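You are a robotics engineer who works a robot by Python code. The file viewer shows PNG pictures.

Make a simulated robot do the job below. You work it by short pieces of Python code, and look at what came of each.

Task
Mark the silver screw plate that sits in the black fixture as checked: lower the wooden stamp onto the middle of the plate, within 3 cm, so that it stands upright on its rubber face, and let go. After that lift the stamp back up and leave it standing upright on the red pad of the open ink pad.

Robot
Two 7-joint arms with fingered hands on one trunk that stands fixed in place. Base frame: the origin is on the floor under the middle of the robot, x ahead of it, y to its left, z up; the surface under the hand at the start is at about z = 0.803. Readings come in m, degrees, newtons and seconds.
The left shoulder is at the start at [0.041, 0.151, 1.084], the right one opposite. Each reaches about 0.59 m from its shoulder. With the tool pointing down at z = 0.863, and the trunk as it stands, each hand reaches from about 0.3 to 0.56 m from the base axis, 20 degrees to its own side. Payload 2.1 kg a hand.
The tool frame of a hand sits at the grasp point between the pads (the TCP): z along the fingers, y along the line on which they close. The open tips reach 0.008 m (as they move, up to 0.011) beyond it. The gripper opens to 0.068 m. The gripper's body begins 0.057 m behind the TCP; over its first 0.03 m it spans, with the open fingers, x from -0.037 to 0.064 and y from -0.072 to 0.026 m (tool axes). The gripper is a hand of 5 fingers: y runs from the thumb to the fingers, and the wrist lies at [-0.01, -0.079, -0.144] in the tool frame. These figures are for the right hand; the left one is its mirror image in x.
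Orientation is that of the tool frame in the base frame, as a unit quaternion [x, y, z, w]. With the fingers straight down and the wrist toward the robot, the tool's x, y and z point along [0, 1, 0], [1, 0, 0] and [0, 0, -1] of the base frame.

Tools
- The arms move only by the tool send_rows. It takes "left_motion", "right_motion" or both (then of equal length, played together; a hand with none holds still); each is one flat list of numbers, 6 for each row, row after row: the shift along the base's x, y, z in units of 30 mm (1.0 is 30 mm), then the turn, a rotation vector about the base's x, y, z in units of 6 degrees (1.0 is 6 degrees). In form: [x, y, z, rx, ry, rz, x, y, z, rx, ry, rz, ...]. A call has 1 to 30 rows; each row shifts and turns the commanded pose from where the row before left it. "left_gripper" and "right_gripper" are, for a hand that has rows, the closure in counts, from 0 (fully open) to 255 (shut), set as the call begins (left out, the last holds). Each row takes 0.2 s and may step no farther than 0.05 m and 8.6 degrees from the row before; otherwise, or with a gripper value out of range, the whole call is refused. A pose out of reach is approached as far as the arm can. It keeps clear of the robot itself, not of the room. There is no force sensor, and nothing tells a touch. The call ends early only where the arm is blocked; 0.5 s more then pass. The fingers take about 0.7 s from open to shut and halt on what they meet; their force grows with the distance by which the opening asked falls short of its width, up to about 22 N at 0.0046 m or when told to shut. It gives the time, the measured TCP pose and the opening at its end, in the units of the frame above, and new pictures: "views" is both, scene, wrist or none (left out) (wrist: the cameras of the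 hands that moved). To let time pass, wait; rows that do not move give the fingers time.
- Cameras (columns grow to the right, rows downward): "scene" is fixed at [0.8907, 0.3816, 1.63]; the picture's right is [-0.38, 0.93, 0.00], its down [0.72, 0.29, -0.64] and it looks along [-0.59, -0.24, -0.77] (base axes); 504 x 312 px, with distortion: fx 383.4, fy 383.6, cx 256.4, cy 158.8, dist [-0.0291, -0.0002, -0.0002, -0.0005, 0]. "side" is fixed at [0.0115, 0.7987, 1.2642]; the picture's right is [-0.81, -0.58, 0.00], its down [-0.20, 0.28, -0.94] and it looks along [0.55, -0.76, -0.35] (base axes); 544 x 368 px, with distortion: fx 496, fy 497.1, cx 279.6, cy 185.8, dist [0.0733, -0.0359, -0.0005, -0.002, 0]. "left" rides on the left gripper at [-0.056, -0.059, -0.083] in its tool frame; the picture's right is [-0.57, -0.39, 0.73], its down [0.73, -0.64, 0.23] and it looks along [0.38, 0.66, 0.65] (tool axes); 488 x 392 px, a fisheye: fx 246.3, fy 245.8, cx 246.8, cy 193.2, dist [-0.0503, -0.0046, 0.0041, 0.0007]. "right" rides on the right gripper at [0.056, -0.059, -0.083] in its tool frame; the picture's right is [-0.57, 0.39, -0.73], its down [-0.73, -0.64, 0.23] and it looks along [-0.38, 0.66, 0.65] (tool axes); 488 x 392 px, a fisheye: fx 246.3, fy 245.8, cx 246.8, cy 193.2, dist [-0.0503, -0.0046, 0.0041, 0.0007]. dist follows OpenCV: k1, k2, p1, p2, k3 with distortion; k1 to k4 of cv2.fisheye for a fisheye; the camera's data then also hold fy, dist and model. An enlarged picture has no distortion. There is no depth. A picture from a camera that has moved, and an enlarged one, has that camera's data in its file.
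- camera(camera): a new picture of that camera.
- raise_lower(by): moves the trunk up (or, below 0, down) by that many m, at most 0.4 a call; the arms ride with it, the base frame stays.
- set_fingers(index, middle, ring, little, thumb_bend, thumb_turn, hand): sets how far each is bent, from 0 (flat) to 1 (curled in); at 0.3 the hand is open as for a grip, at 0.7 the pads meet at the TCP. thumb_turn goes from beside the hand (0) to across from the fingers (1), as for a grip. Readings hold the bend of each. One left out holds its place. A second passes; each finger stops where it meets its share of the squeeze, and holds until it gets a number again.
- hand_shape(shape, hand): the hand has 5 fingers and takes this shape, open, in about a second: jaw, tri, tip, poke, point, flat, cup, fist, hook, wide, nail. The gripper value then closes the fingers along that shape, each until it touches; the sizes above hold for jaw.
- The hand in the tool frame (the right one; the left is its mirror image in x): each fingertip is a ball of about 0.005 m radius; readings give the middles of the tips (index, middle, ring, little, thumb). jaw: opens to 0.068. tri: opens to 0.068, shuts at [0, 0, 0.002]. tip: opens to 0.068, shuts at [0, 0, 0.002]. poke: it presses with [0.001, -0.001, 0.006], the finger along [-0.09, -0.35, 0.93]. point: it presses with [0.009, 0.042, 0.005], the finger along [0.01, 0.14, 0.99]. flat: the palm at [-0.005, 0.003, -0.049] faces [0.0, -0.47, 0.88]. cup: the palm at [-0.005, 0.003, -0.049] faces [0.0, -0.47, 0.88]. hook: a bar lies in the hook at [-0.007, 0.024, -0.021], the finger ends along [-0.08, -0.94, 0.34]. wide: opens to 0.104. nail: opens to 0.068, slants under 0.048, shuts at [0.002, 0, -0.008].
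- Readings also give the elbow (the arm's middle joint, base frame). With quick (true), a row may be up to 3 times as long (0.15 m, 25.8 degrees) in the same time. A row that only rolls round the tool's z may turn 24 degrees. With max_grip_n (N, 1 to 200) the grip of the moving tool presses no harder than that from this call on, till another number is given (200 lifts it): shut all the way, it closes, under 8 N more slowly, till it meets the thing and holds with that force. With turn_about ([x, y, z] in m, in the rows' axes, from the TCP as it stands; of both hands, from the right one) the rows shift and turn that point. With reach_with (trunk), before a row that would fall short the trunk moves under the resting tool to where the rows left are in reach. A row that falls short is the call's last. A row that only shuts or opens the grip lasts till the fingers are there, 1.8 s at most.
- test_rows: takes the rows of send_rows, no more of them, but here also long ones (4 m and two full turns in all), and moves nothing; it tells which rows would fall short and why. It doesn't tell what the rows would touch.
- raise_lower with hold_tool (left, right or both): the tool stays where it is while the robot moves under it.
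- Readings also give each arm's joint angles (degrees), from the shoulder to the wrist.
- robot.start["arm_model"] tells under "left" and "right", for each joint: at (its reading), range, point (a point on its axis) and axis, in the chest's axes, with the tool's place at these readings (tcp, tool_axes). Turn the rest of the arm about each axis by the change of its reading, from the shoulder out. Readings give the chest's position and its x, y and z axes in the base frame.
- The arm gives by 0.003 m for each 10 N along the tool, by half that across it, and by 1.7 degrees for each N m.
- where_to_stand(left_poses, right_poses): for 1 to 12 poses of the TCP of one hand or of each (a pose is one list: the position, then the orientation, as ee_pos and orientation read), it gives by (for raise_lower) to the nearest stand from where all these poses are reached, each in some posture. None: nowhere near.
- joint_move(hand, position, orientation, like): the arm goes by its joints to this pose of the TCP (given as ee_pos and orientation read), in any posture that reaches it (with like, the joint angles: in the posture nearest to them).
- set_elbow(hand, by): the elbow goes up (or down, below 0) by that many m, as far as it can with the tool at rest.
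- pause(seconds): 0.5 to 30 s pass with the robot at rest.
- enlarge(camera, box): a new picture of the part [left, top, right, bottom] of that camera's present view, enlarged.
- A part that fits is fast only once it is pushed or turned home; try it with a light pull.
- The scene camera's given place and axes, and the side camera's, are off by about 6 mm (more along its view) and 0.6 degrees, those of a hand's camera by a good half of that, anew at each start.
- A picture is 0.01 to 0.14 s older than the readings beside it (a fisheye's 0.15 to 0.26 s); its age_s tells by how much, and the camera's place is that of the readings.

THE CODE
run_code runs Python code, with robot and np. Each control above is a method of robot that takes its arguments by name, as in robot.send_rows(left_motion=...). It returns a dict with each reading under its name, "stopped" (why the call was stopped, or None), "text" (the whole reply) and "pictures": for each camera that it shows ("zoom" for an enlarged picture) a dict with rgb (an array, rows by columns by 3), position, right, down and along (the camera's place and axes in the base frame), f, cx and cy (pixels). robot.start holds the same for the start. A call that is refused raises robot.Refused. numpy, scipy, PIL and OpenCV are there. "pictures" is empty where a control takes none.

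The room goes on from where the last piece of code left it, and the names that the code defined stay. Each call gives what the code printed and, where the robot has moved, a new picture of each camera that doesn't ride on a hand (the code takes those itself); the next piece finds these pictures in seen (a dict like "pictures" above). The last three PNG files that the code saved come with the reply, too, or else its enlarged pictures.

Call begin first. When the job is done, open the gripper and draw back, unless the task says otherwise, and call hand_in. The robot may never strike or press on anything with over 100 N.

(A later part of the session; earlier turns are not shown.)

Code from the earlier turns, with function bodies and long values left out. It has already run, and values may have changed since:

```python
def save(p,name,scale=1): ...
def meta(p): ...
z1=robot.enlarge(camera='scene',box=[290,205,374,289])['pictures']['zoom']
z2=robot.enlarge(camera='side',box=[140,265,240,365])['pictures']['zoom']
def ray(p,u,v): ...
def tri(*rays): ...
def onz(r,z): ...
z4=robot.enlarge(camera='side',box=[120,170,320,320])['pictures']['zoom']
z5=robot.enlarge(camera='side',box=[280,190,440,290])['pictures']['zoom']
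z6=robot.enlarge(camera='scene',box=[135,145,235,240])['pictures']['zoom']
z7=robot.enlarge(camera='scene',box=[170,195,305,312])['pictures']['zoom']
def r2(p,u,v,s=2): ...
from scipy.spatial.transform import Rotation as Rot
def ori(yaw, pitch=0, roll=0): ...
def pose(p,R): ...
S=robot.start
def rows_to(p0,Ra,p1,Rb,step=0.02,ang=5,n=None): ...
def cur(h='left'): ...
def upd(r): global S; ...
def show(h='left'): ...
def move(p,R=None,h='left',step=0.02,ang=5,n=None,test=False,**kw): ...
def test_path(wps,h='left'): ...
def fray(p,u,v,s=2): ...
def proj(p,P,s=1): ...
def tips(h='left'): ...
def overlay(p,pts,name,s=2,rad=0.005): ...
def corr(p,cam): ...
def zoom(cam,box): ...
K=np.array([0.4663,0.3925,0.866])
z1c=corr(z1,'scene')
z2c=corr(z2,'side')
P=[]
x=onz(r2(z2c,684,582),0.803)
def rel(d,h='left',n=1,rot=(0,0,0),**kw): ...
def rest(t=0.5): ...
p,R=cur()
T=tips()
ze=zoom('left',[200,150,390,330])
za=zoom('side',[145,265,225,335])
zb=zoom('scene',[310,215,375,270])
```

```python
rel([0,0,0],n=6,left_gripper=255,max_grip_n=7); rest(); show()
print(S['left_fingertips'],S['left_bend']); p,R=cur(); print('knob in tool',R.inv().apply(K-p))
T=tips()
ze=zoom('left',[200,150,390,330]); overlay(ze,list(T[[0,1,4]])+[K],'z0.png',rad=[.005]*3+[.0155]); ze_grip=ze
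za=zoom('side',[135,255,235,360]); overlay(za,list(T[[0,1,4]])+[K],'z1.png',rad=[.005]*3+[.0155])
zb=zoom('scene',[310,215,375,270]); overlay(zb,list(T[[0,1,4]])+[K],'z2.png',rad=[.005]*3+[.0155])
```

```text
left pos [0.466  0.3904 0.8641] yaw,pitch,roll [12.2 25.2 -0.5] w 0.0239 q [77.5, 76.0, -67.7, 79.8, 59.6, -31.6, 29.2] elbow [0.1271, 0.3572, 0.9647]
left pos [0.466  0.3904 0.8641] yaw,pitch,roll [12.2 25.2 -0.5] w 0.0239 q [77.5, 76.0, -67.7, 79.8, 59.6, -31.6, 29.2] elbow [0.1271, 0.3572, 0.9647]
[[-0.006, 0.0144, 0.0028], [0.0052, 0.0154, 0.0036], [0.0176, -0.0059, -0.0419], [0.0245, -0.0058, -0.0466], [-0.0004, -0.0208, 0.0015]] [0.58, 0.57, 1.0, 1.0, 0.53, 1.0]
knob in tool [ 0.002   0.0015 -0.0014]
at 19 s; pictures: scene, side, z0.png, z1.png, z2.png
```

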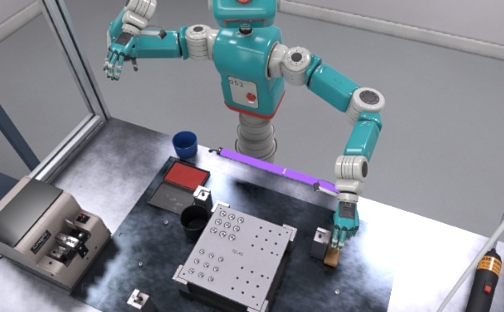

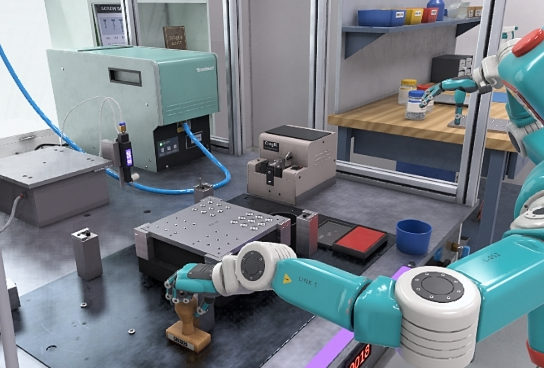

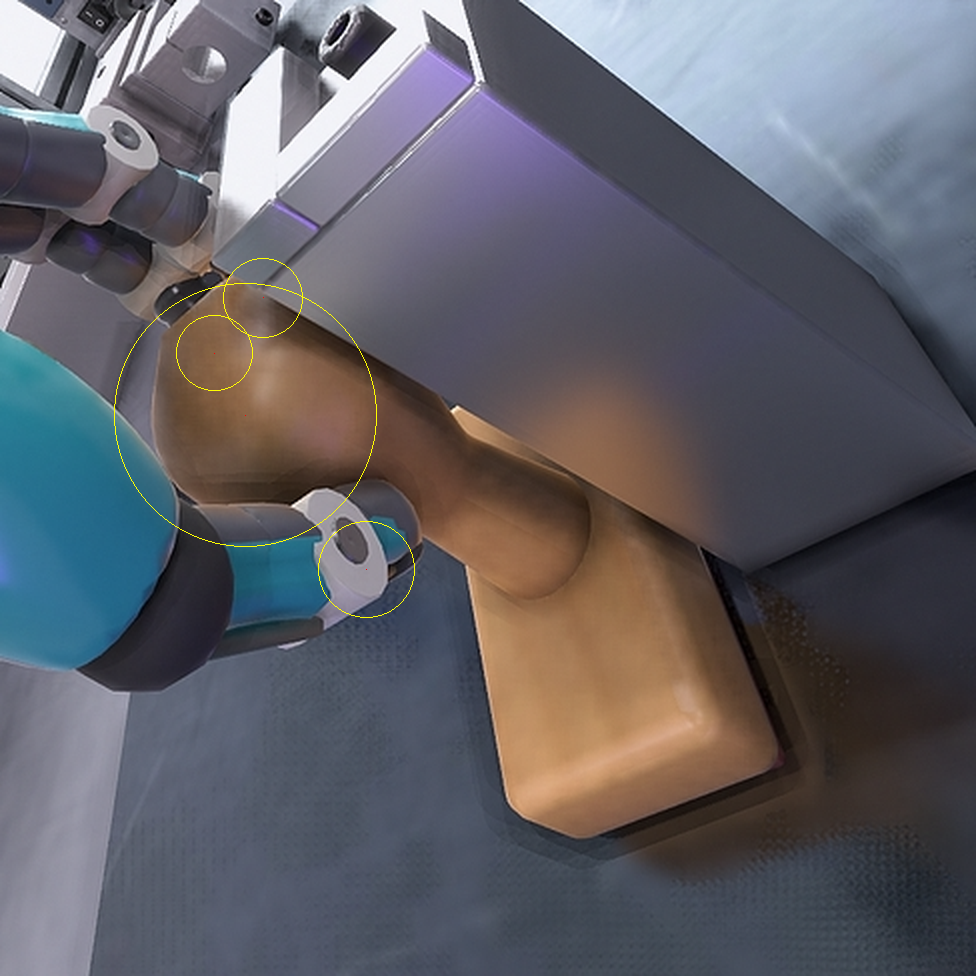

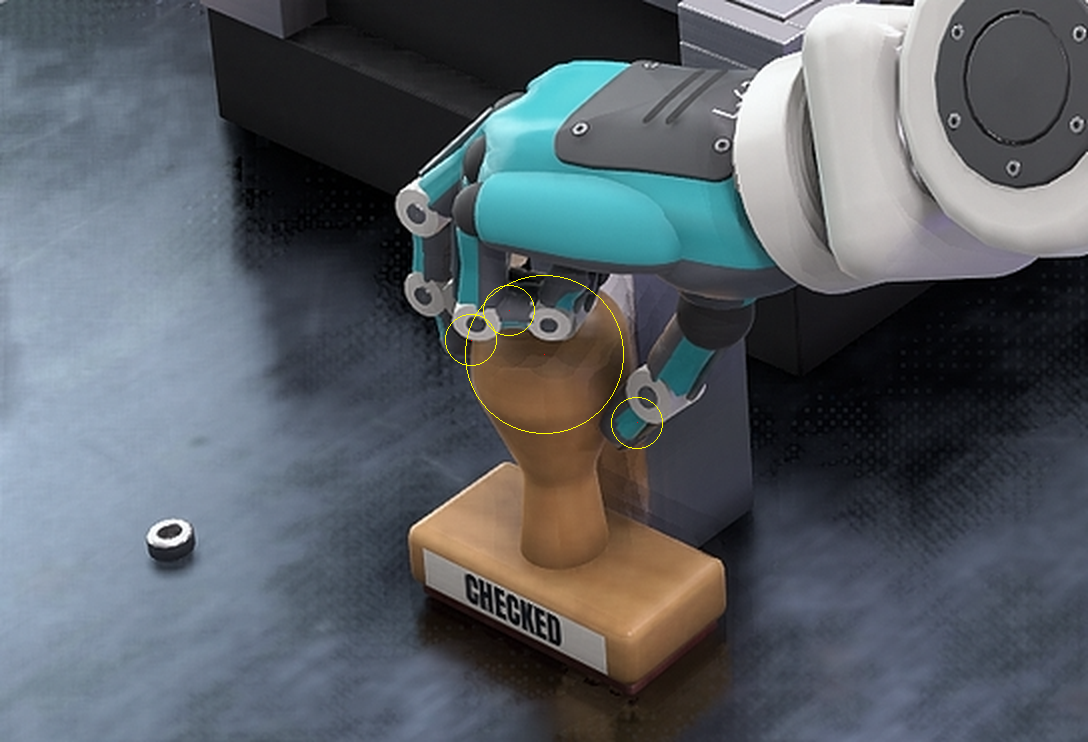

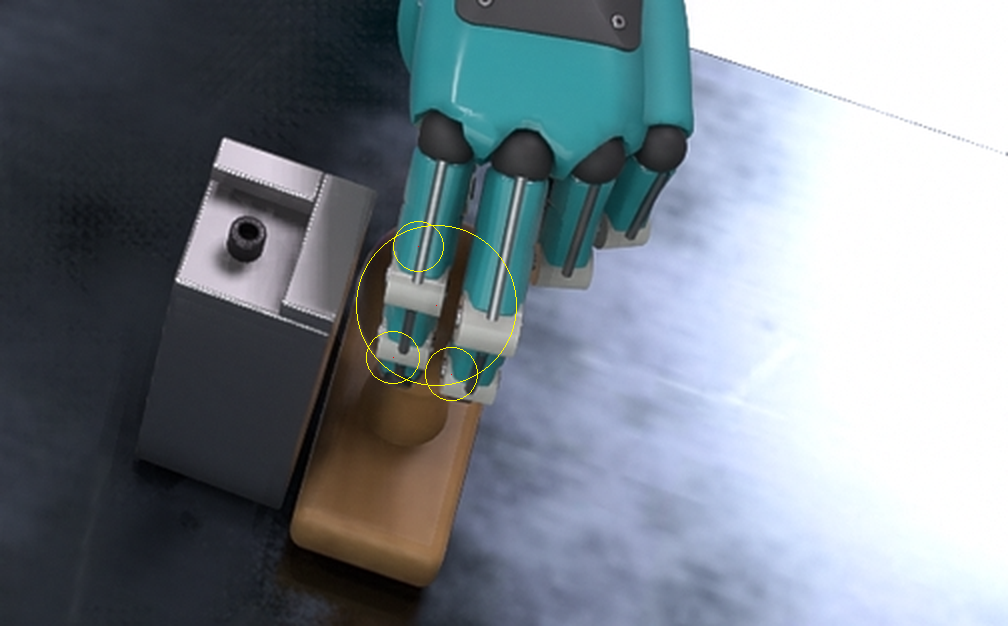

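```python
pG,RG1=cur()
rel([0,0.003,0.008],n=2)
rel([0,0.005,0.032],n=4); rest(); show(); print(S['left_fingertips'])
ze=zoom('left',[200,150,390,330]); save(ze,'z0.png',2)
za=zoom('side',[130,240,230,345]); save(za,'z1.png',2)
```

```text
left pos [0.467  0.3938 0.871 ] yaw,pitch,roll [12.2 25.2 -0.5] w 0.0224 q [78.7, 76.1, -67.2, 79.1, 61.9, -32.8, 26.5] elbow [0.1265, 0.3569, 0.9645]
left pos [0.4662 0.3998 0.9025] yaw,pitch,roll [12.2 25.2 -0.5] w 0.0224 q [82.1, 75.6, -64.0, 77.2, 66.5, -38.3, 19.8] elbow [0.1301, 0.3547, 0.9731]
left pos [0.4662 0.3999 0.903 ] yaw,pitch,roll [12.2 25.2 -0.5] w 0.0224 q [82.2, 75.6, -64.0, 77.2, 66.5, -38.3, 19.8] elbow [0.1301, 0.3547, 0.9731]
[[-0.006, 0.0144, 0.0028], [0.0052, 0.0154, 0.0036], [0.016, -0.0044, -0.0426], [0.0242, -0.0056, -0.0467], [-0.0008, -0.0197, 0.0026]]
at 22 s; pictures: scene, side, z0.png, z1.png
```

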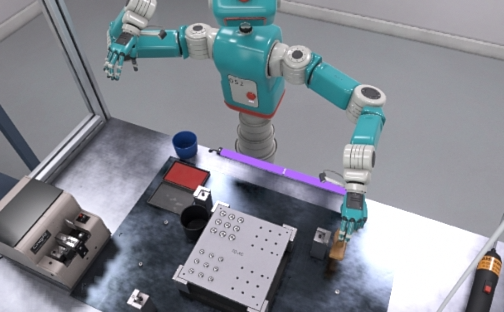

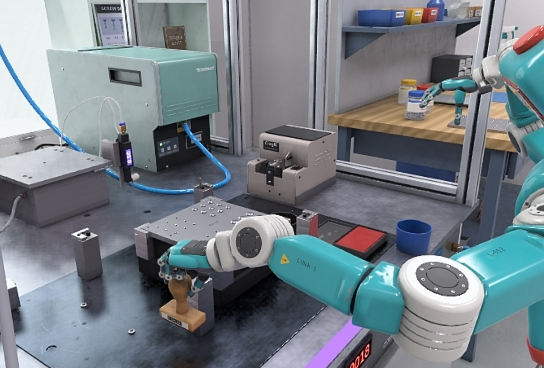

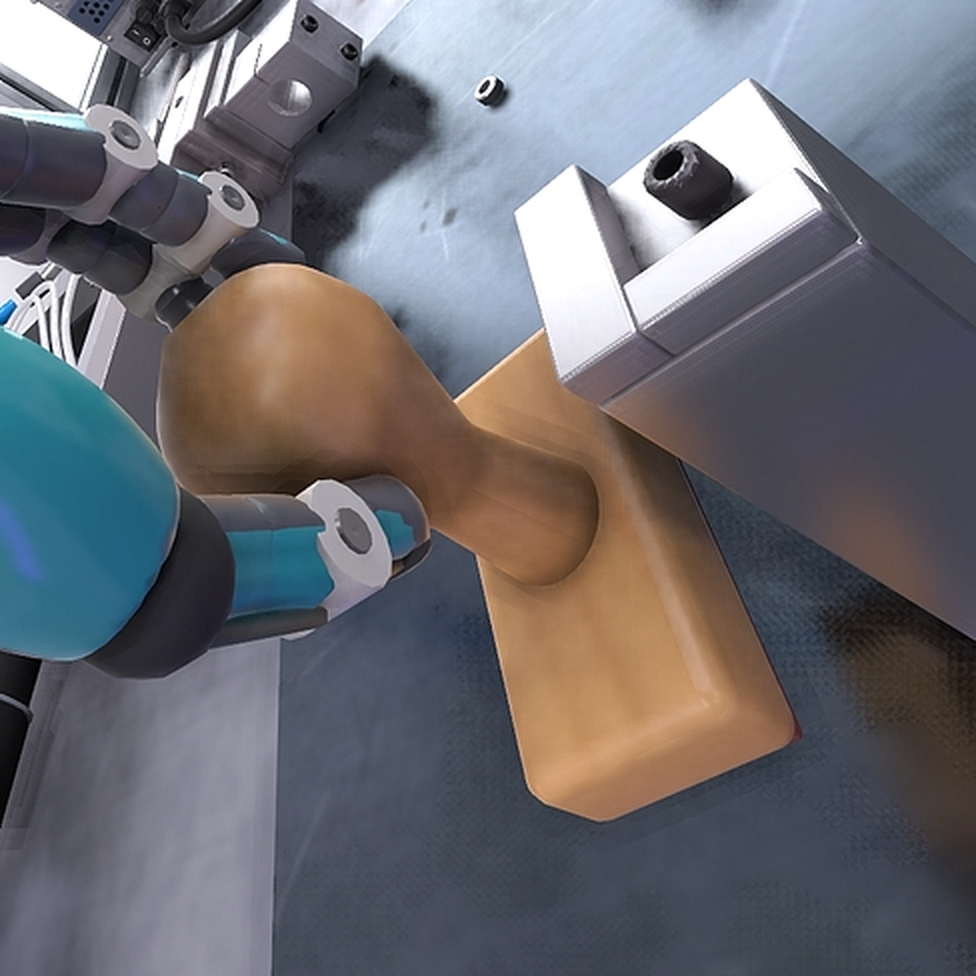

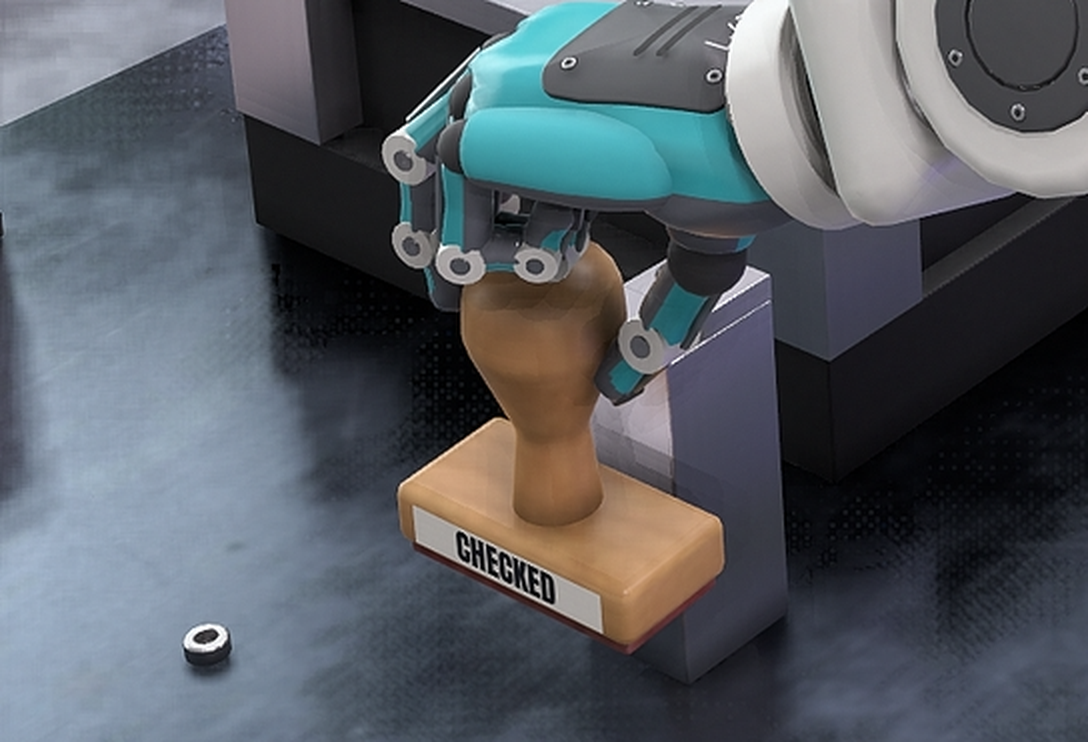

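```python
from scipy.optimize import least_squares
Rs0=Rot.from_euler('z',3.2,degrees=True); O0=np.array([0.4663,0.3925,0.803])
def onplane(r,p0,n):
    o,d=r; return o+d*np.dot(p0-o,n)/np.dot(d,n)
n=Rs0.apply([0,1,0])
lab=[onplane(r2(z2c,*q),O0+n*0.015,n) for q in [(373,505),(568,594),(570,631),(375,541)]]
rub=[onz(r2(z2c,*q),0.803) for q in [(596,655),(684,582),(374,556)]]
Mdl=Rs0.inv().apply(np.array(lab+rub)-O0); print(Mdl)
obs=[(413,505),(602,597),(603,633),(414,541),(628,653),(715,583),(413,550)]
p,R=cur()
kn=p+R.apply([0.001,-0.0015,0.0])
def res(x):
    Rr=Rot.from_rotvec(x[3:],degrees=True); out=[]
    for m,o in zip(Mdl,obs): out+=list(proj(za,x[:3]+Rr.apply(m),2)-o)
    out+=list((x[:3]+Rr.apply([0,0,0.063])-kn)*2000)
    return out
f=least_squares(res,[0.466,0.4,0.84,0,0,3]); print(f.x,np.round(f.fun,1))
rel([0,0,0.10],n=7); rest(); print(S['left_fingertips'])
ze2=zoom('left',[200,150,390,330]); save(ze2,'z0.png',2)
```

```text
[[ 0.0246  0.015   0.0163]
 [-0.0246  0.015   0.0163]
 [-0.0244  0.015   0.0079]
 [ 0.025   0.015   0.0079]
 [-0.0261  0.0103  0.    ]
 [-0.0262 -0.0149 -0.    ]
 [ 0.0298  0.0112  0.    ]]
[ 0.4688  0.3967  0.8406 -2.998  -3.3202  3.2493] [-0.8  0.3 -0.4  1.2  0.4 -0.4  0.2 -2.1  0.6  1.4 -0.5 -0.9  0.4  1.4
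  0.8 -1.4  2.1]
left pos [0.465  0.4006 1.0028] yaw,pitch,roll [12.2 25.2 -0.5] w 0.0223 q [99.9, 67.4, -56.6, 67.0, 68.0, -59.8, 7.7] elbow [0.1591, 0.3446, 1.0021]
[[-0.006, 0.0144, 0.0028], [0.0043, 0.0147, 0.0026], [0.0161, -0.0031, -0.0424], [0.0237, -0.0033, -0.0465], [0.0002, -0.0199, 0.0022]]
at 24 s; pictures: scene, side, z0.png
```

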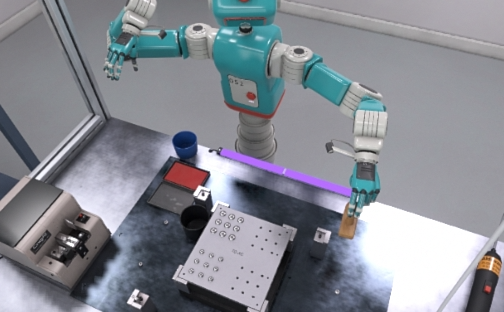

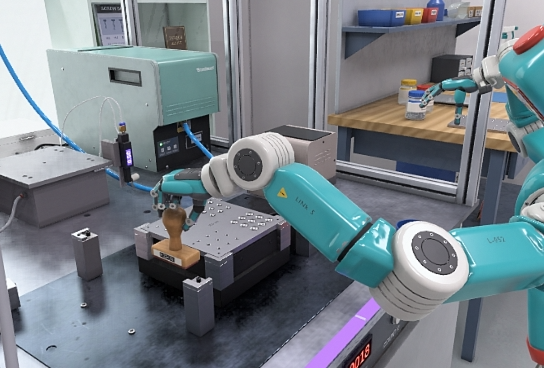

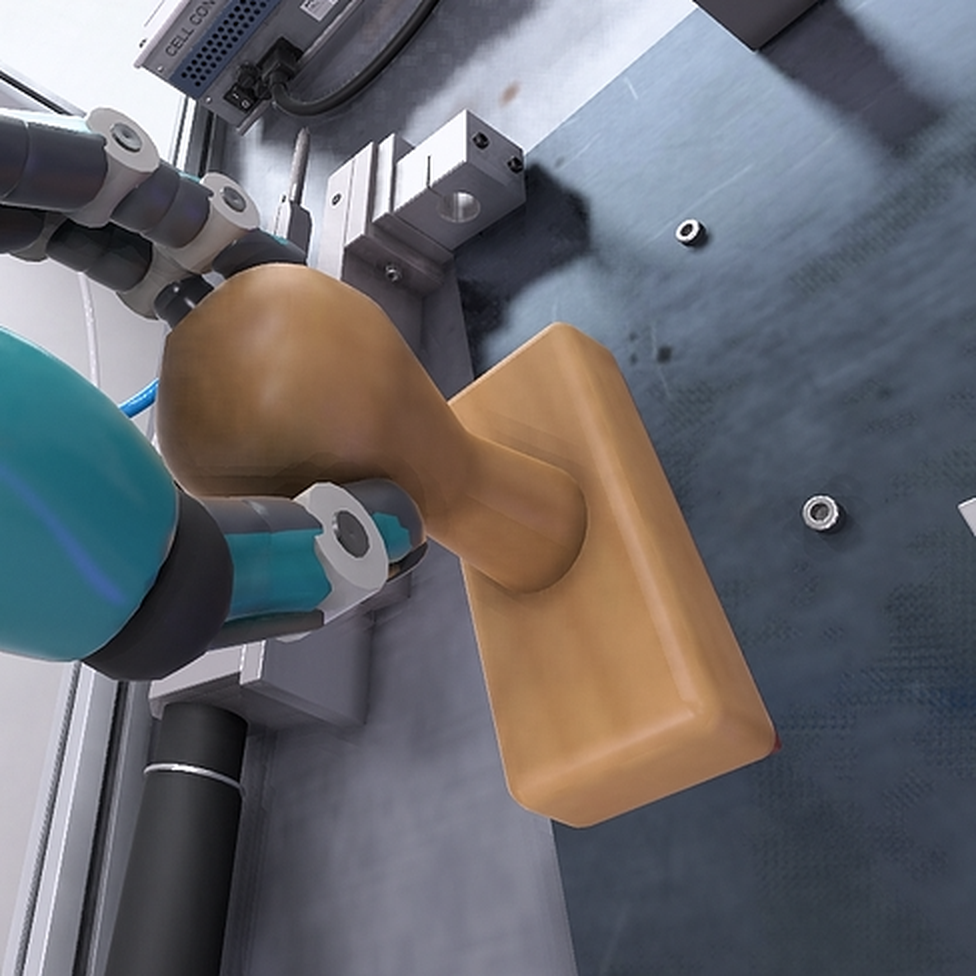

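```python
z4c=corr(z4,'side'); z7c=corr(z7,'scene'); z5c=corr(z5,'side'); z6c=corr(z6,'scene')
H=[tri(r2(z4c,827,245),r2(z7c,414,70)),tri(r2(z4c,535,412),r2(z7c,767,198)),tri(r2(z4c,185,283),r2(z7c,609,585)),tri(r2(z4c,493,147),r2(z7c,219,421))]
print(H); PL=np.mean([h[0] for h in H],0); print(PL)
RP=ori(4,25.2,-0.5)
tgt=np.array([PL[0]-0.001,PL[1]+0.002,0.995])
test_path([((0.5,0.3,1.0),ori(8,25.2,-0.5)),(tgt,RP),(tgt-[0,0,0.05],RP)])
```

```text
[(array([0.4978, 0.1283, 0.8914]), [0.0004, 0.0004]), (array([0.4982, 0.2868, 0.891 ]), [0.0002, 0.0002]), (array([0.6655, 0.2857, 0.8903]), [0.0004, 0.0004]), (array([0.6649, 0.1271, 0.8906]), [0.0005, 0.0005])]
[0.5816 0.207  0.8908]
every row is in reach
at 24 s; pictures: scene, side
```

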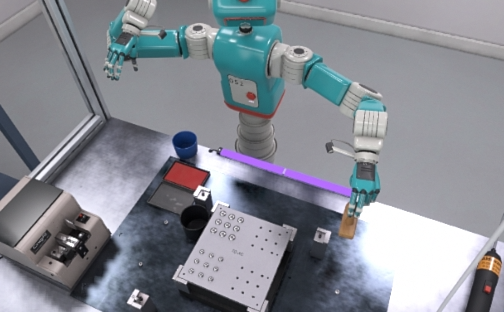

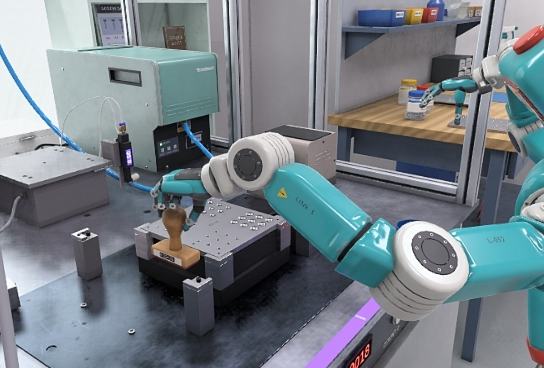

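```python
move((0.5,0.3,1.0),ori(8,25.2,-0.5),step=0.012)
move(tgt,RP,step=0.012)
move(tgt-[0,0,0.022],RP,step=0.008); rest(); show(); print(S['left_fingertips'], S['chest position'])
T=tips()
ze=zoom('left',[200,150,390,330]); overlay(ze,list(T[[0,1,4]])+[PL],'z0.png',rad=[.005]*3+[.002])
za=zoom('side',[160,150,270,250]); overlay(za,list(T[[0,1,4]])+[PL],'z1.png',rad=[.005]*3+[.002])
zb=zoom('scene',[195,210,295,295]); overlay(zb,list(T[[0,1,4]])+[PL],'z2.png',rad=[.005]*3+[.002])
```

```text
left pos [0.5016 0.3005 0.9994] yaw,pitch,roll [ 8.1 24.7 -0.4] w 0.0219 q [99.0, 57.6, -60.0, 77.8, 57.2, -63.0, 26.1] elbow [0.1893, 0.3191, 1.0038]
left pos [0.5808 0.2079 0.9971] yaw,pitch,roll [ 3.9 25.7 -0.2] w 0.0227 q [103.5, 28.1, -62.2, 45.9, 50.9, -54.4, 20.9] elbow [0.2575, 0.2373, 1.0157]
left pos [0.5786 0.2078 0.973 ] yaw,pitch,roll [ 4.1 25.2 -0.7] w 0.0236 q [99.2, 30.8, -62.3, 51.5, 49.0, -53.4, 24.9] elbow [0.2563, 0.2434, 1.0028]
left pos [0.5786 0.2077 0.973 ] yaw,pitch,roll [ 4.1 25.2 -0.7] w 0.0236 q [99.3, 30.8, -62.3, 51.5, 49.1, -53.4, 24.9] elbow [0.2534, 0.2437, 1.0028]
[[-0.0045, 0.0145, 0.0025], [0.0067, 0.0158, 0.0025], [0.0161, -0.0031, -0.0424], [0.0237, -0.0033, -0.0465], [-0.0004, -0.0196, 0.0026]] [0.0379, -0.0002, 0.9909]
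at 32 s; pictures: scene, side, z0.png, z1.png, z2.png
```

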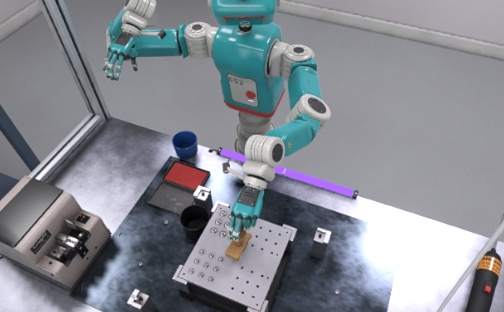

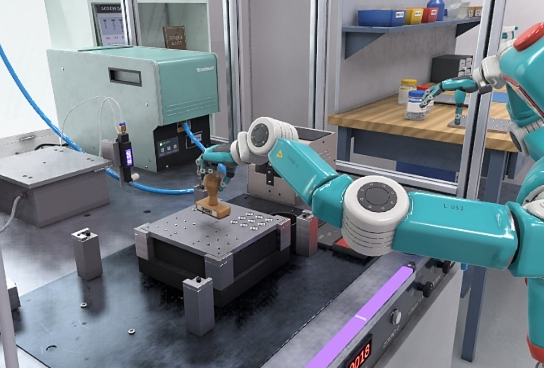

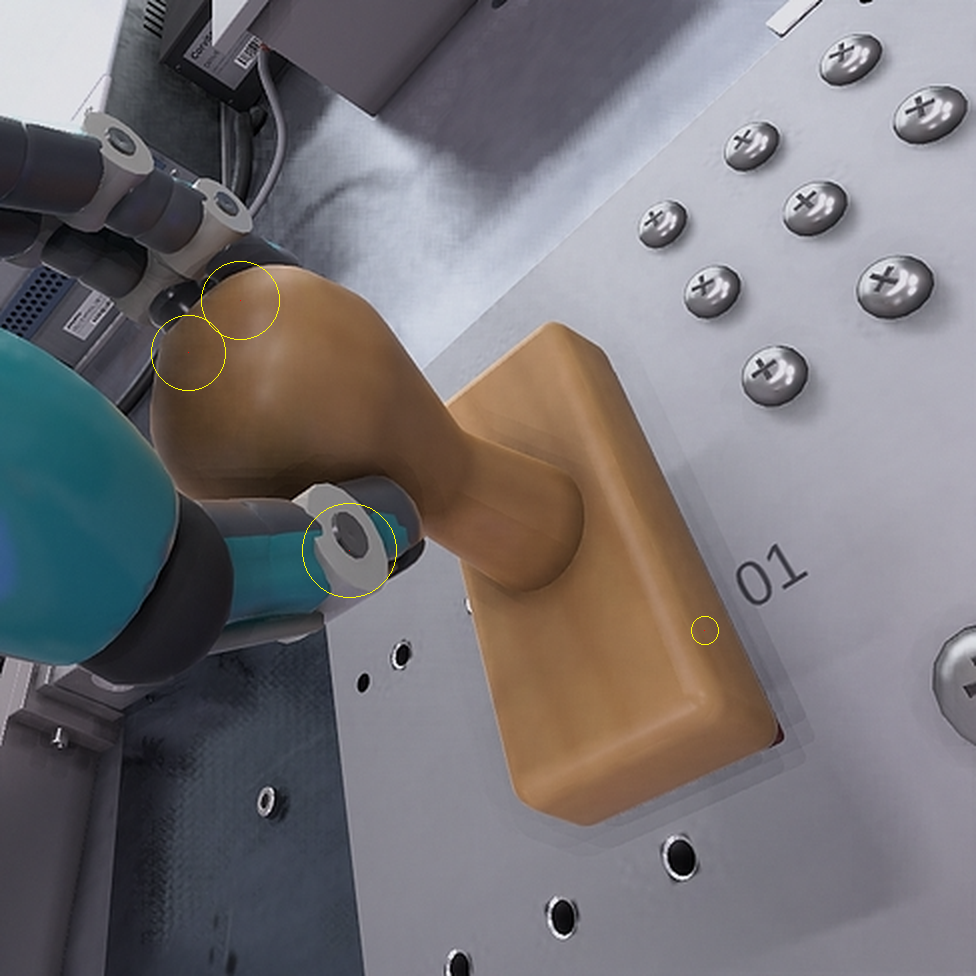

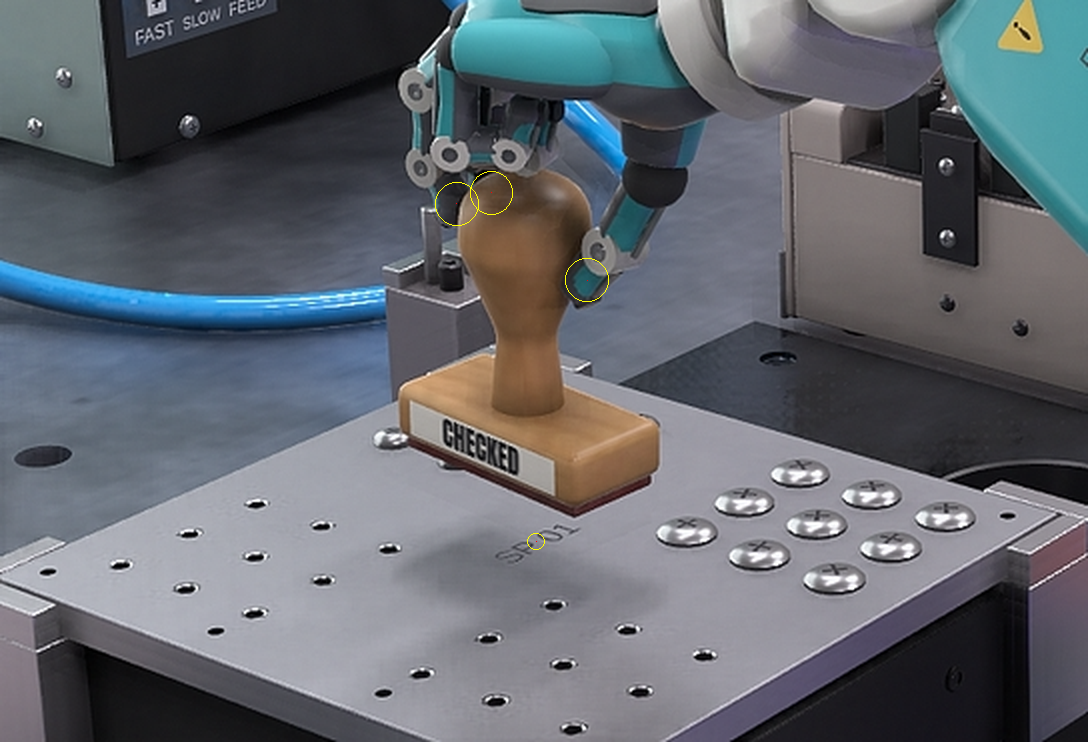

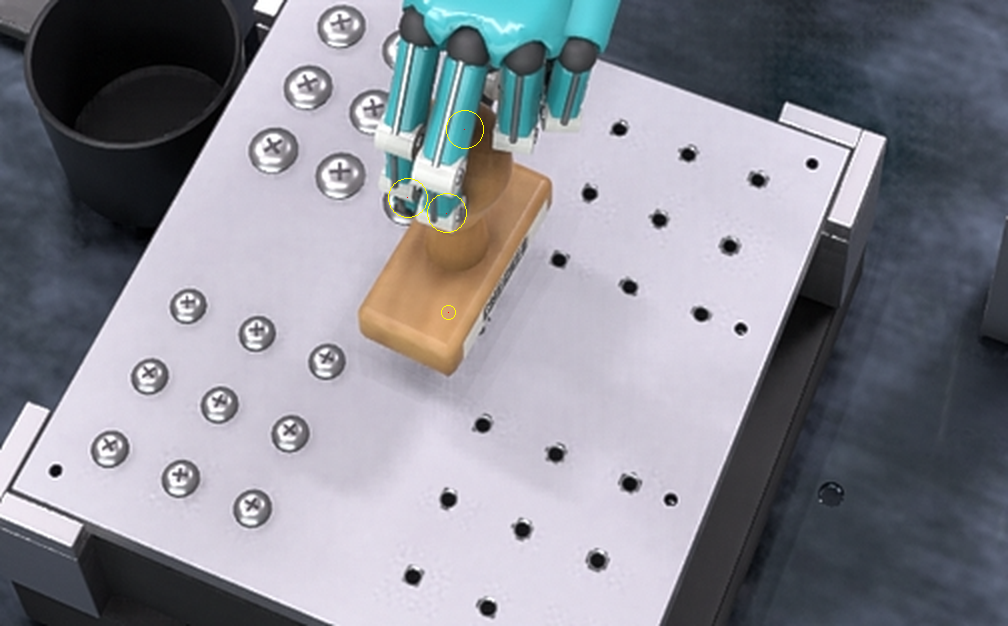

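```python
def fit(za,obs,x0,kn=None,extra=()):
    def res(x):
        Rr=Rot.from_rotvec(x[3:],degrees=True); out=[]
        for m,o in zip(Mdl,obs):
            if o is not None: out+=list(proj(za,x[:3]+Rr.apply(m),2)-o)
        for cam,m,o in extra: out+=list(proj(cam,x[:3]+Rr.apply(m),2)-o)
        if kn is not None: out+=list((x[:3]+Rr.apply([0,0,0.063])-kn)*2000)
        return out
    f=least_squares(res,x0); print(f.x,np.round(f.fun,1)); return f.x
p,R=cur()
x=fit(za,[(411,402),(554,461),(555,495),(411,436),(577,514),(650,483),(410,445)],[0.58,0.207,0.91,0,0,-5],p+R.apply([0.001,-0.0015,0.0]),extra=[(zb,[0,0,0.02],(457,240))])
rel([0.002,0,-0.016],n=4); rest()
za=zoom('side',[180,165,250,235]); save(za,'z1.png',2)
ze=zoom('left',[200,150,390,330]); save(ze,'z0.png',2)
```

```text
[ 0.5799  0.2096  0.9106 -0.609  -2.4509 -3.7441] [-0.4 -2.4  1.3 -1.2  0.5 -2.6 -0.2 -4.7 -1.2  4.5  2.8  1.   0.3  5.3
 -0.6  3.   0.1  3.5  2.4]
left pos [0.5803 0.2082 0.9566] yaw,pitch,roll [ 4.1 25.2 -0.7] w 0.0238 q [96.7, 31.2, -62.3, 52.1, 47.9, -51.3, 26.0] elbow [0.2511, 0.2443, 0.9947]
at 34 s; pictures: scene, side, z1.png, z0.png
```

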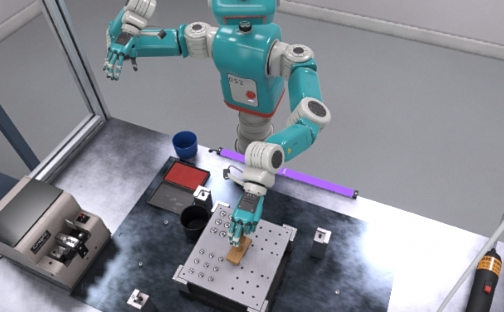

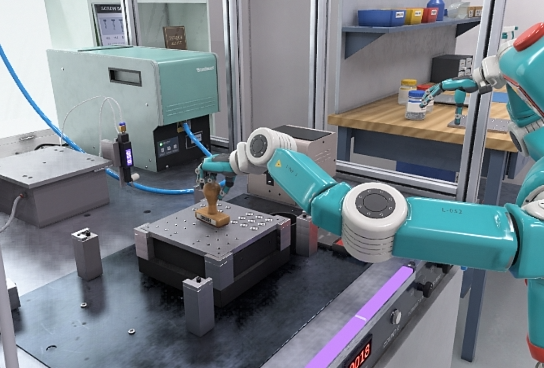

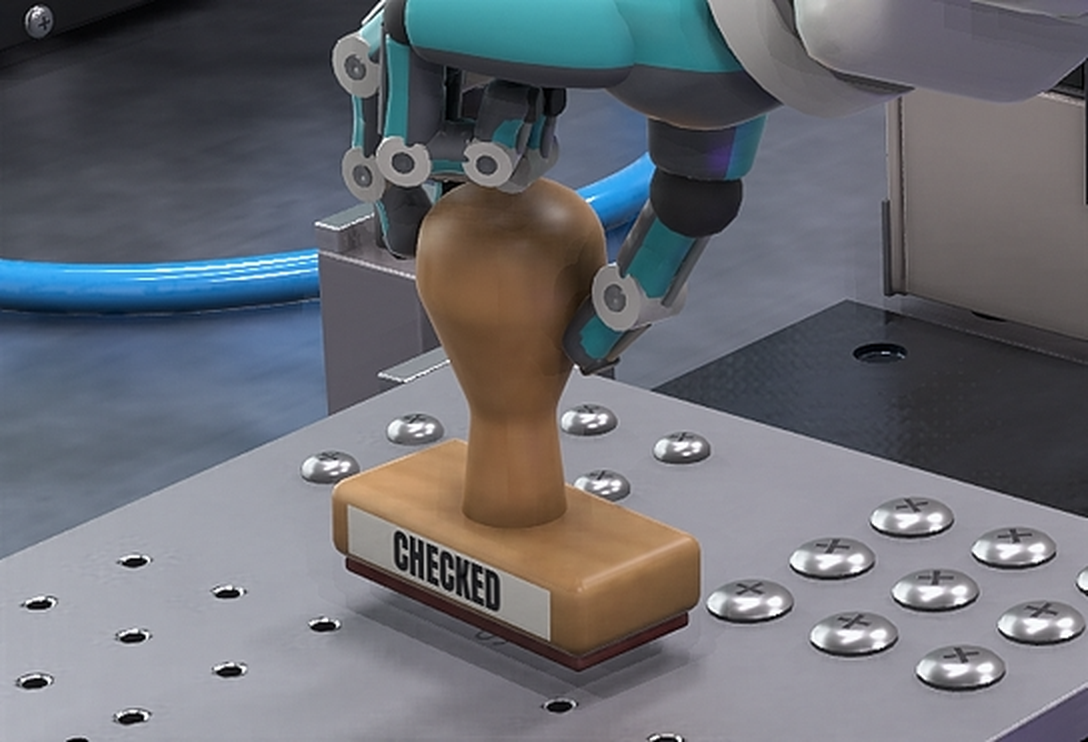

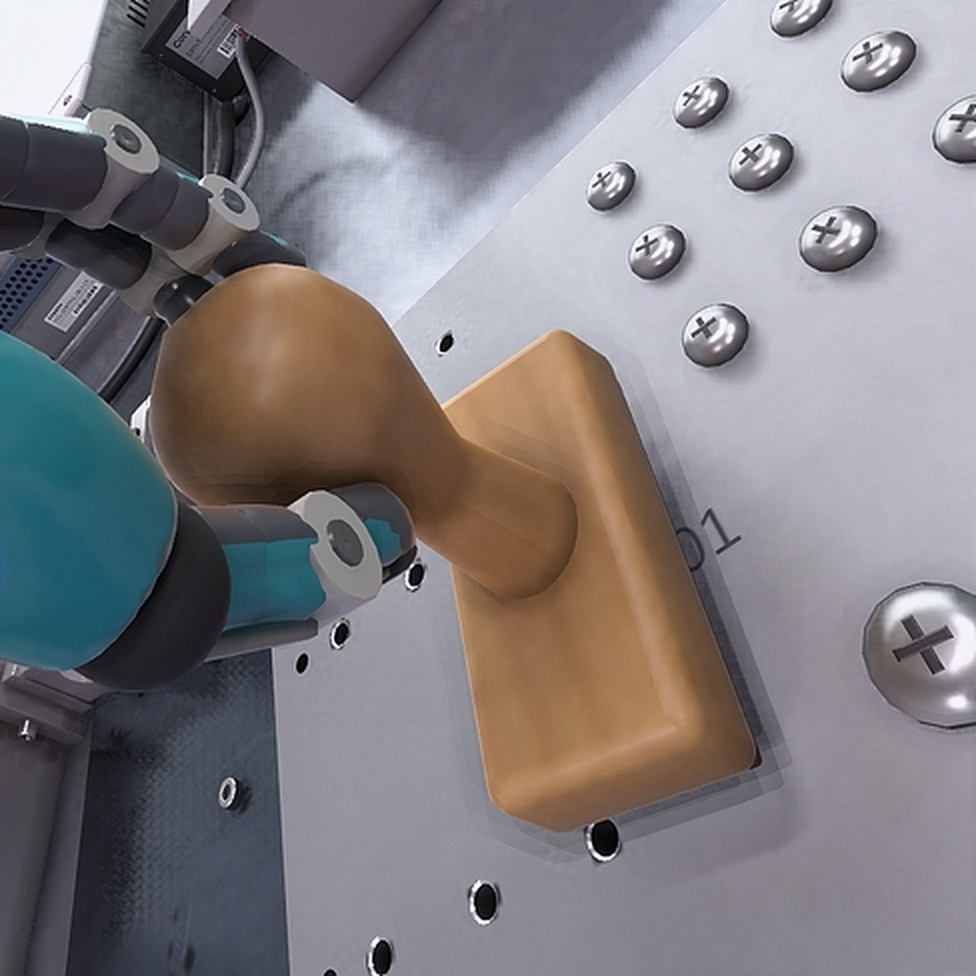

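```python
rel([0,-0.001,-0.003],n=2); rest()
za=zoom('side',[180,165,250,235]); save(za,'z0.png',2)
rel([0,0,-0.0025],n=2); rest()
za=zoom('side',[180,165,250,235]); save(za,'z1.png',2)
ze=zoom('left',[200,150,390,330]); save(ze,'z2.png',2)
```

```text
left pos [0.5812 0.2067 0.954 ] yaw,pitch,roll [ 4.1 25.2 -0.7] w 0.0238 q [96.2, 31.5, -62.4, 53.2, 47.3, -51.4, 26.9] elbow [0.2497, 0.2457, 0.9931]
left pos [0.5822 0.2059 0.951 ] yaw,pitch,roll [ 4.  25.1 -0.7] w 0.0239 q [95.9, 31.2, -62.4, 52.7, 47.2, -50.9, 26.9] elbow [0.2538, 0.2432, 0.9895]
at 36 s; pictures: scene, side, z0.png, z1.png, z2.png
```

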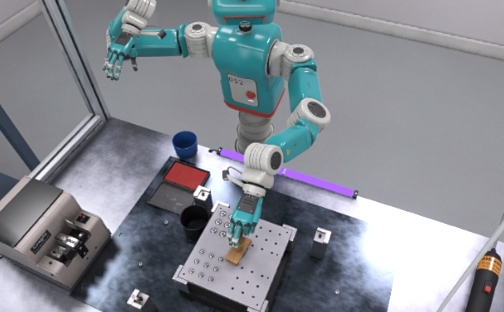

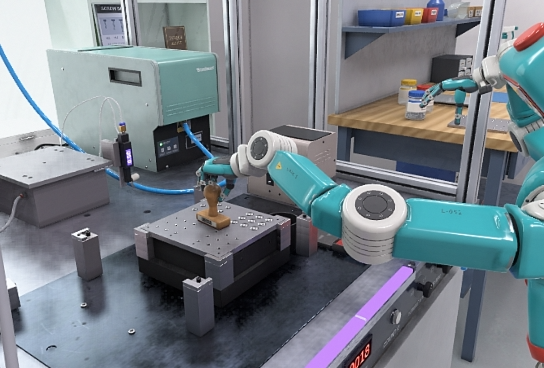

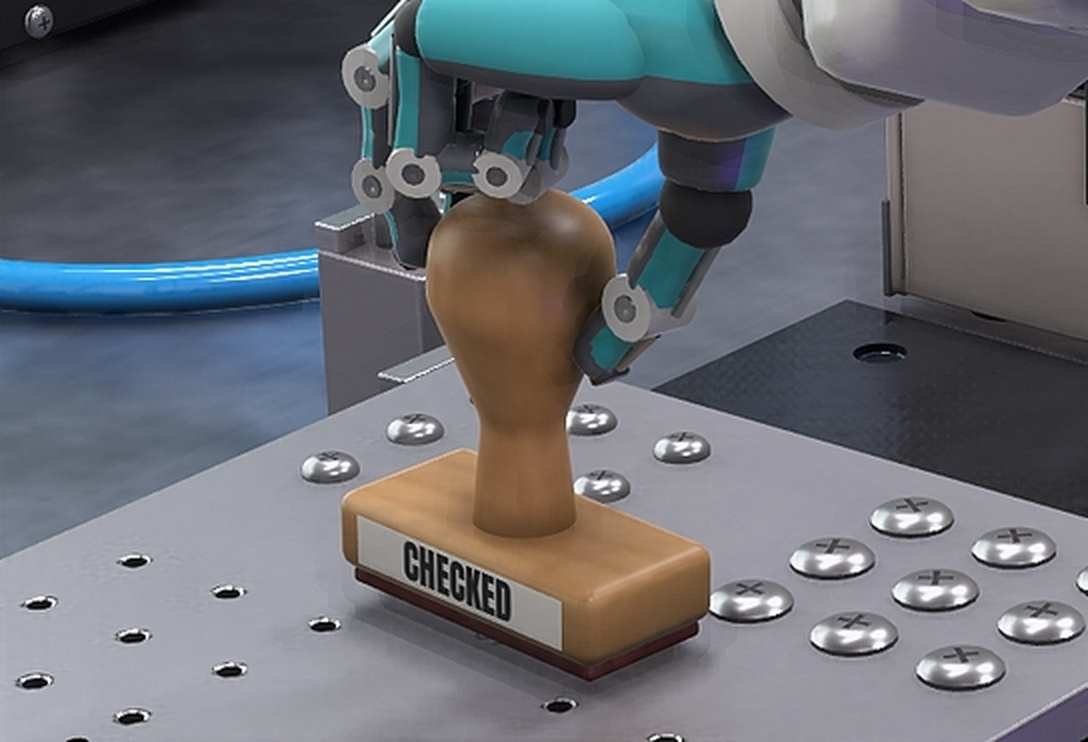

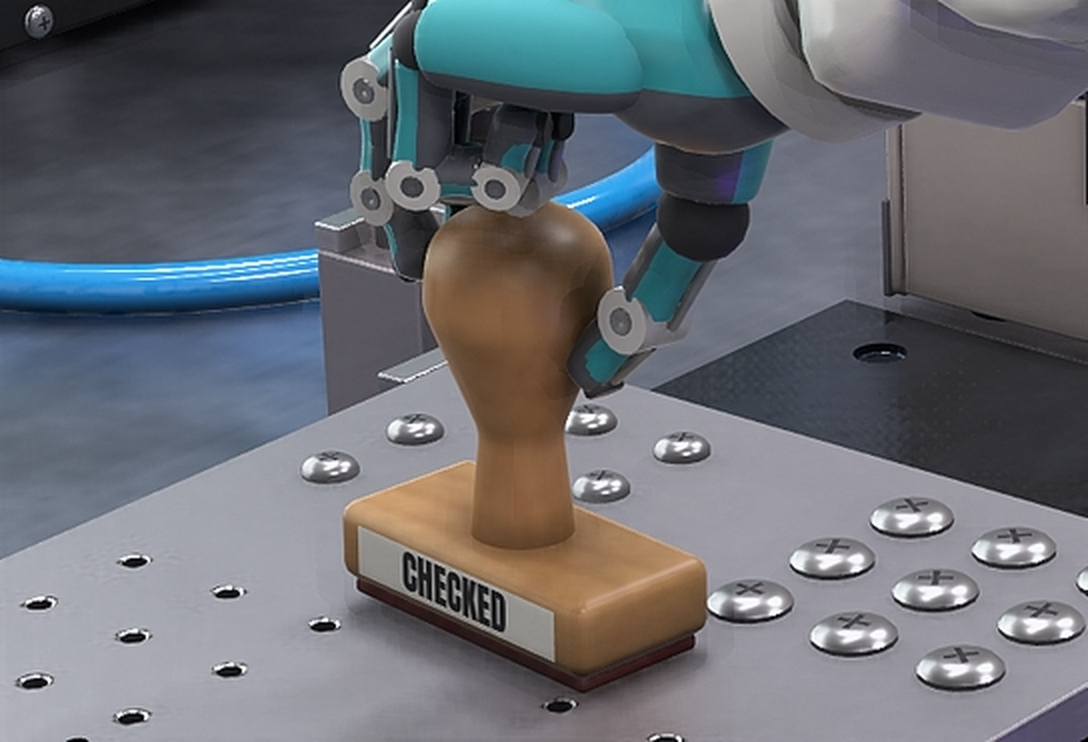

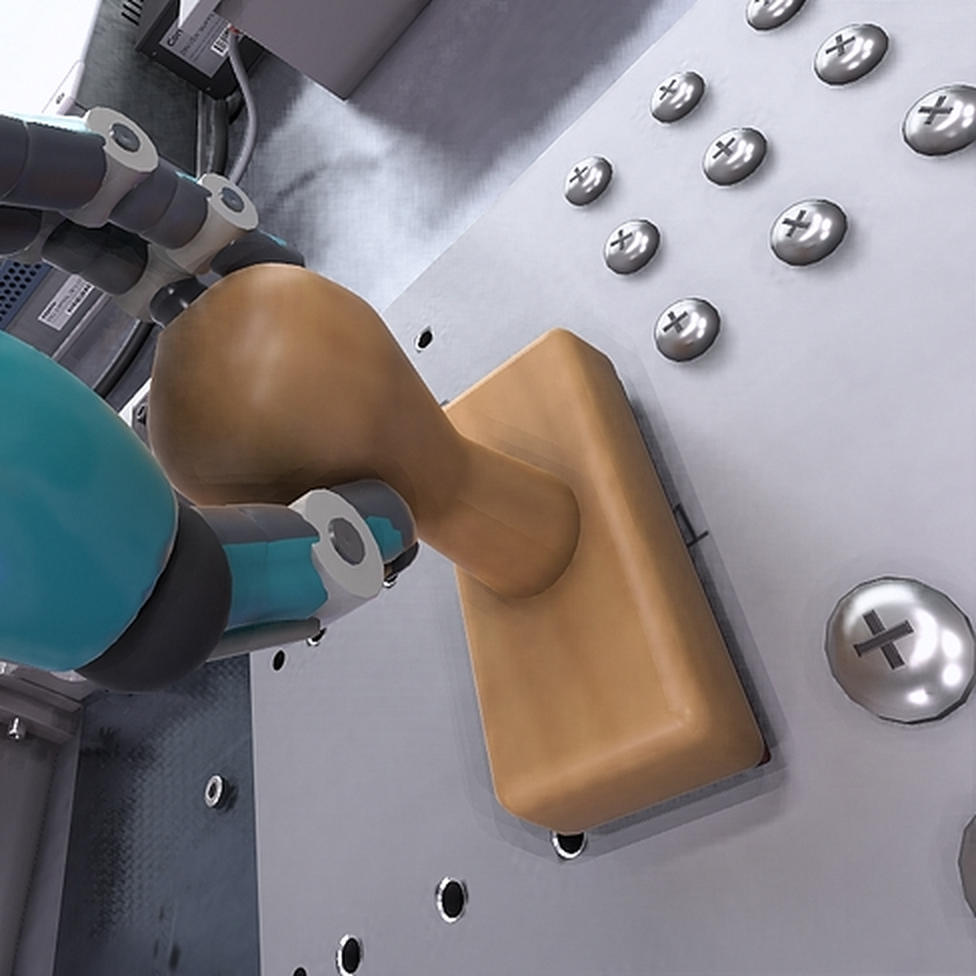

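```python
rel([0,0,-0.0015],n=2); rest()
za=zoom('side',[180,165,250,235]); save(za,'z1.png',2)
ze=zoom('left',[200,150,390,330]); save(ze,'z2.png',2)
```

```text
left pos [0.5821 0.2075 0.95  ] yaw,pitch,roll [ 4.  25.1 -0.7] w 0.0244 q [95.7, 31.3, -62.4, 52.5, 47.2, -50.6, 26.7] elbow [0.2522, 0.245, 0.9907]
at 37 s; pictures: scene, side, z1.png, z2.png
```

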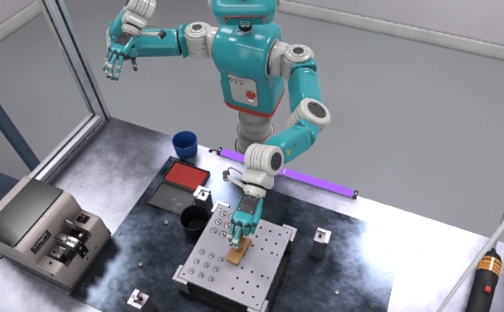

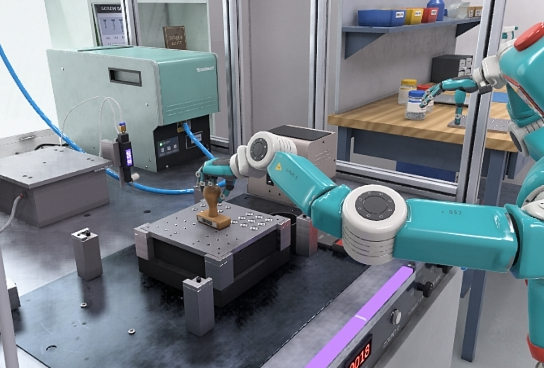

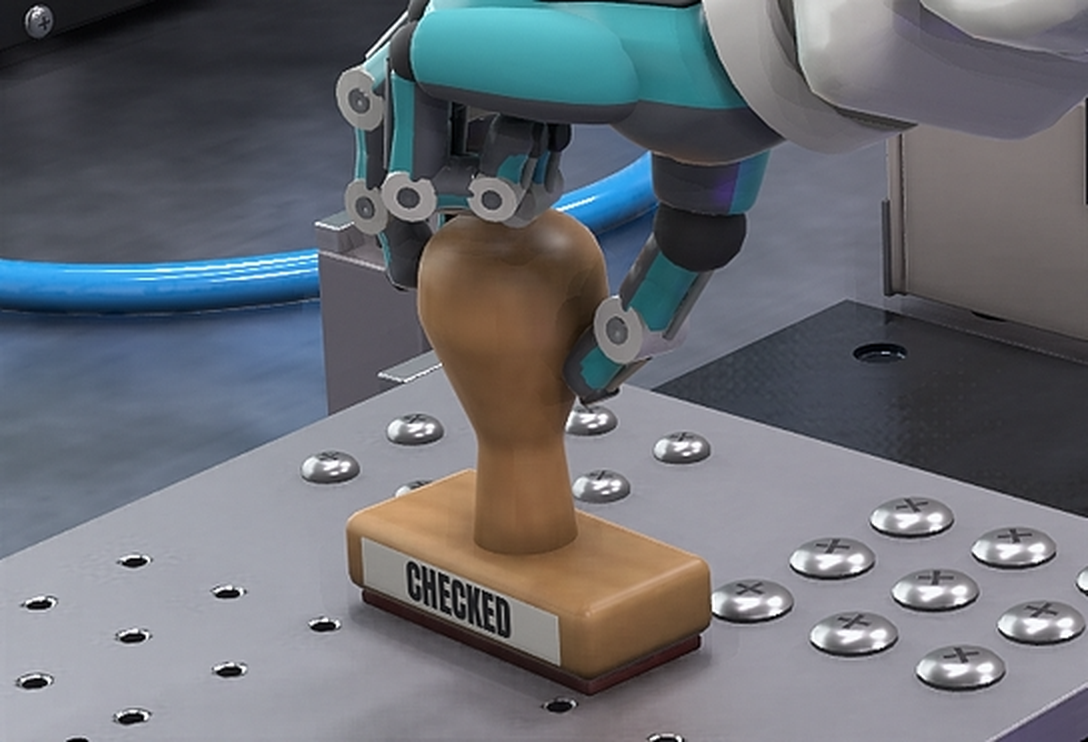

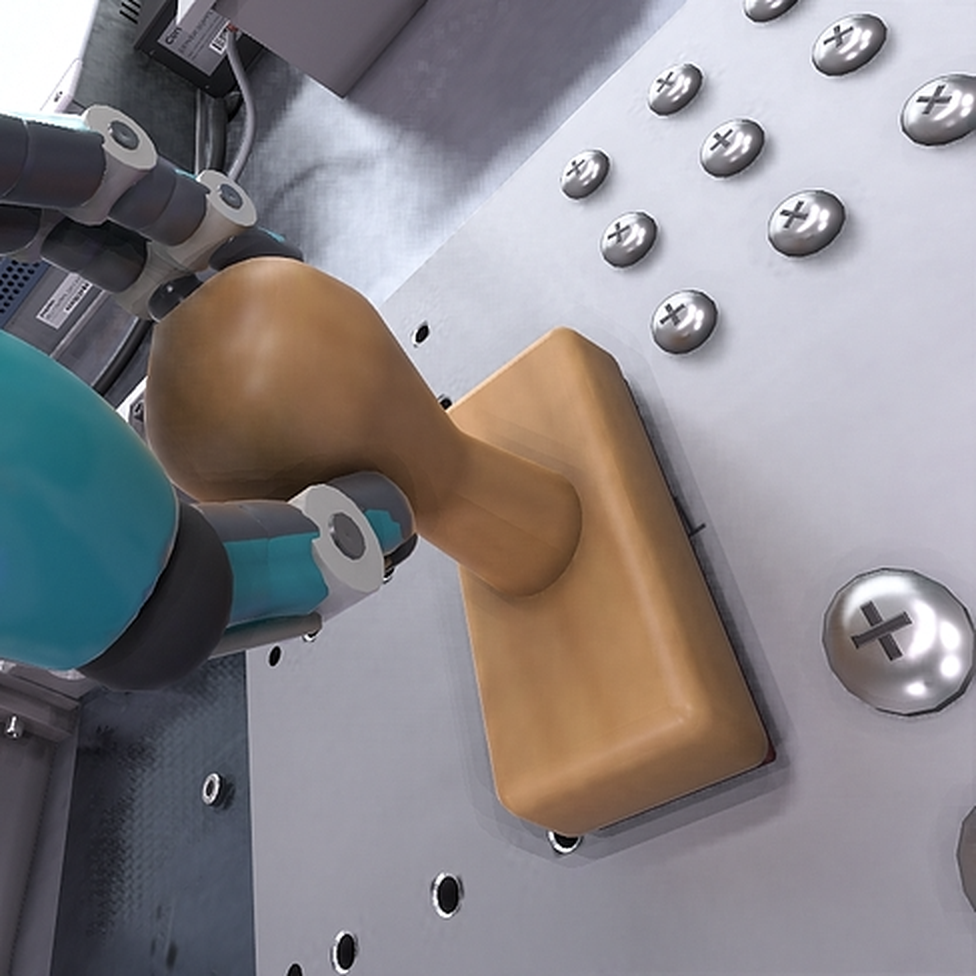

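```python
pPlace,_=cur()
rel([0,0,0],n=4,left_gripper=110)
rel([0,0,0],n=3,left_gripper=0); rest()
za=zoom('side',[180,165,250,235]); save(za,'z0.png',2)
rel([-0.003,0,0.06],n=6); rest(2.5)
za=zoom('side',[180,165,250,235]); save(za,'z1.png',2)
zb=zoom('scene',[195,210,295,295]); overlay(zb,[PL],'z2.png',rad=[.002])
```

```text
left pos [0.5824 0.2078 0.9495] yaw,pitch,roll [ 4.2 25.  -0.8] w 0.0392 q [95.7, 31.2, -62.4, 52.3, 47.3, -50.6, 26.6] elbow [0.2522, 0.245, 0.9907]
left pos [0.5819 0.2077 0.9484] yaw,pitch,roll [ 4.2 25.  -0.8] w 0.0637 q [95.7, 31.2, -62.4, 52.3, 47.3, -50.6, 26.6] elbow [0.2522, 0.245, 0.9907]
left pos [0.5793 0.2055 1.009 ] yaw,pitch,roll [ 4.2 25.  -0.8] w 0.0637 q [105.3, 26.4, -60.0, 42.9, 51.1, -56.4, 18.5] elbow [0.2568, 0.2302, 1.0262]
at 49 s; pictures: scene, side, z0.png, z1.png, z2.png
```

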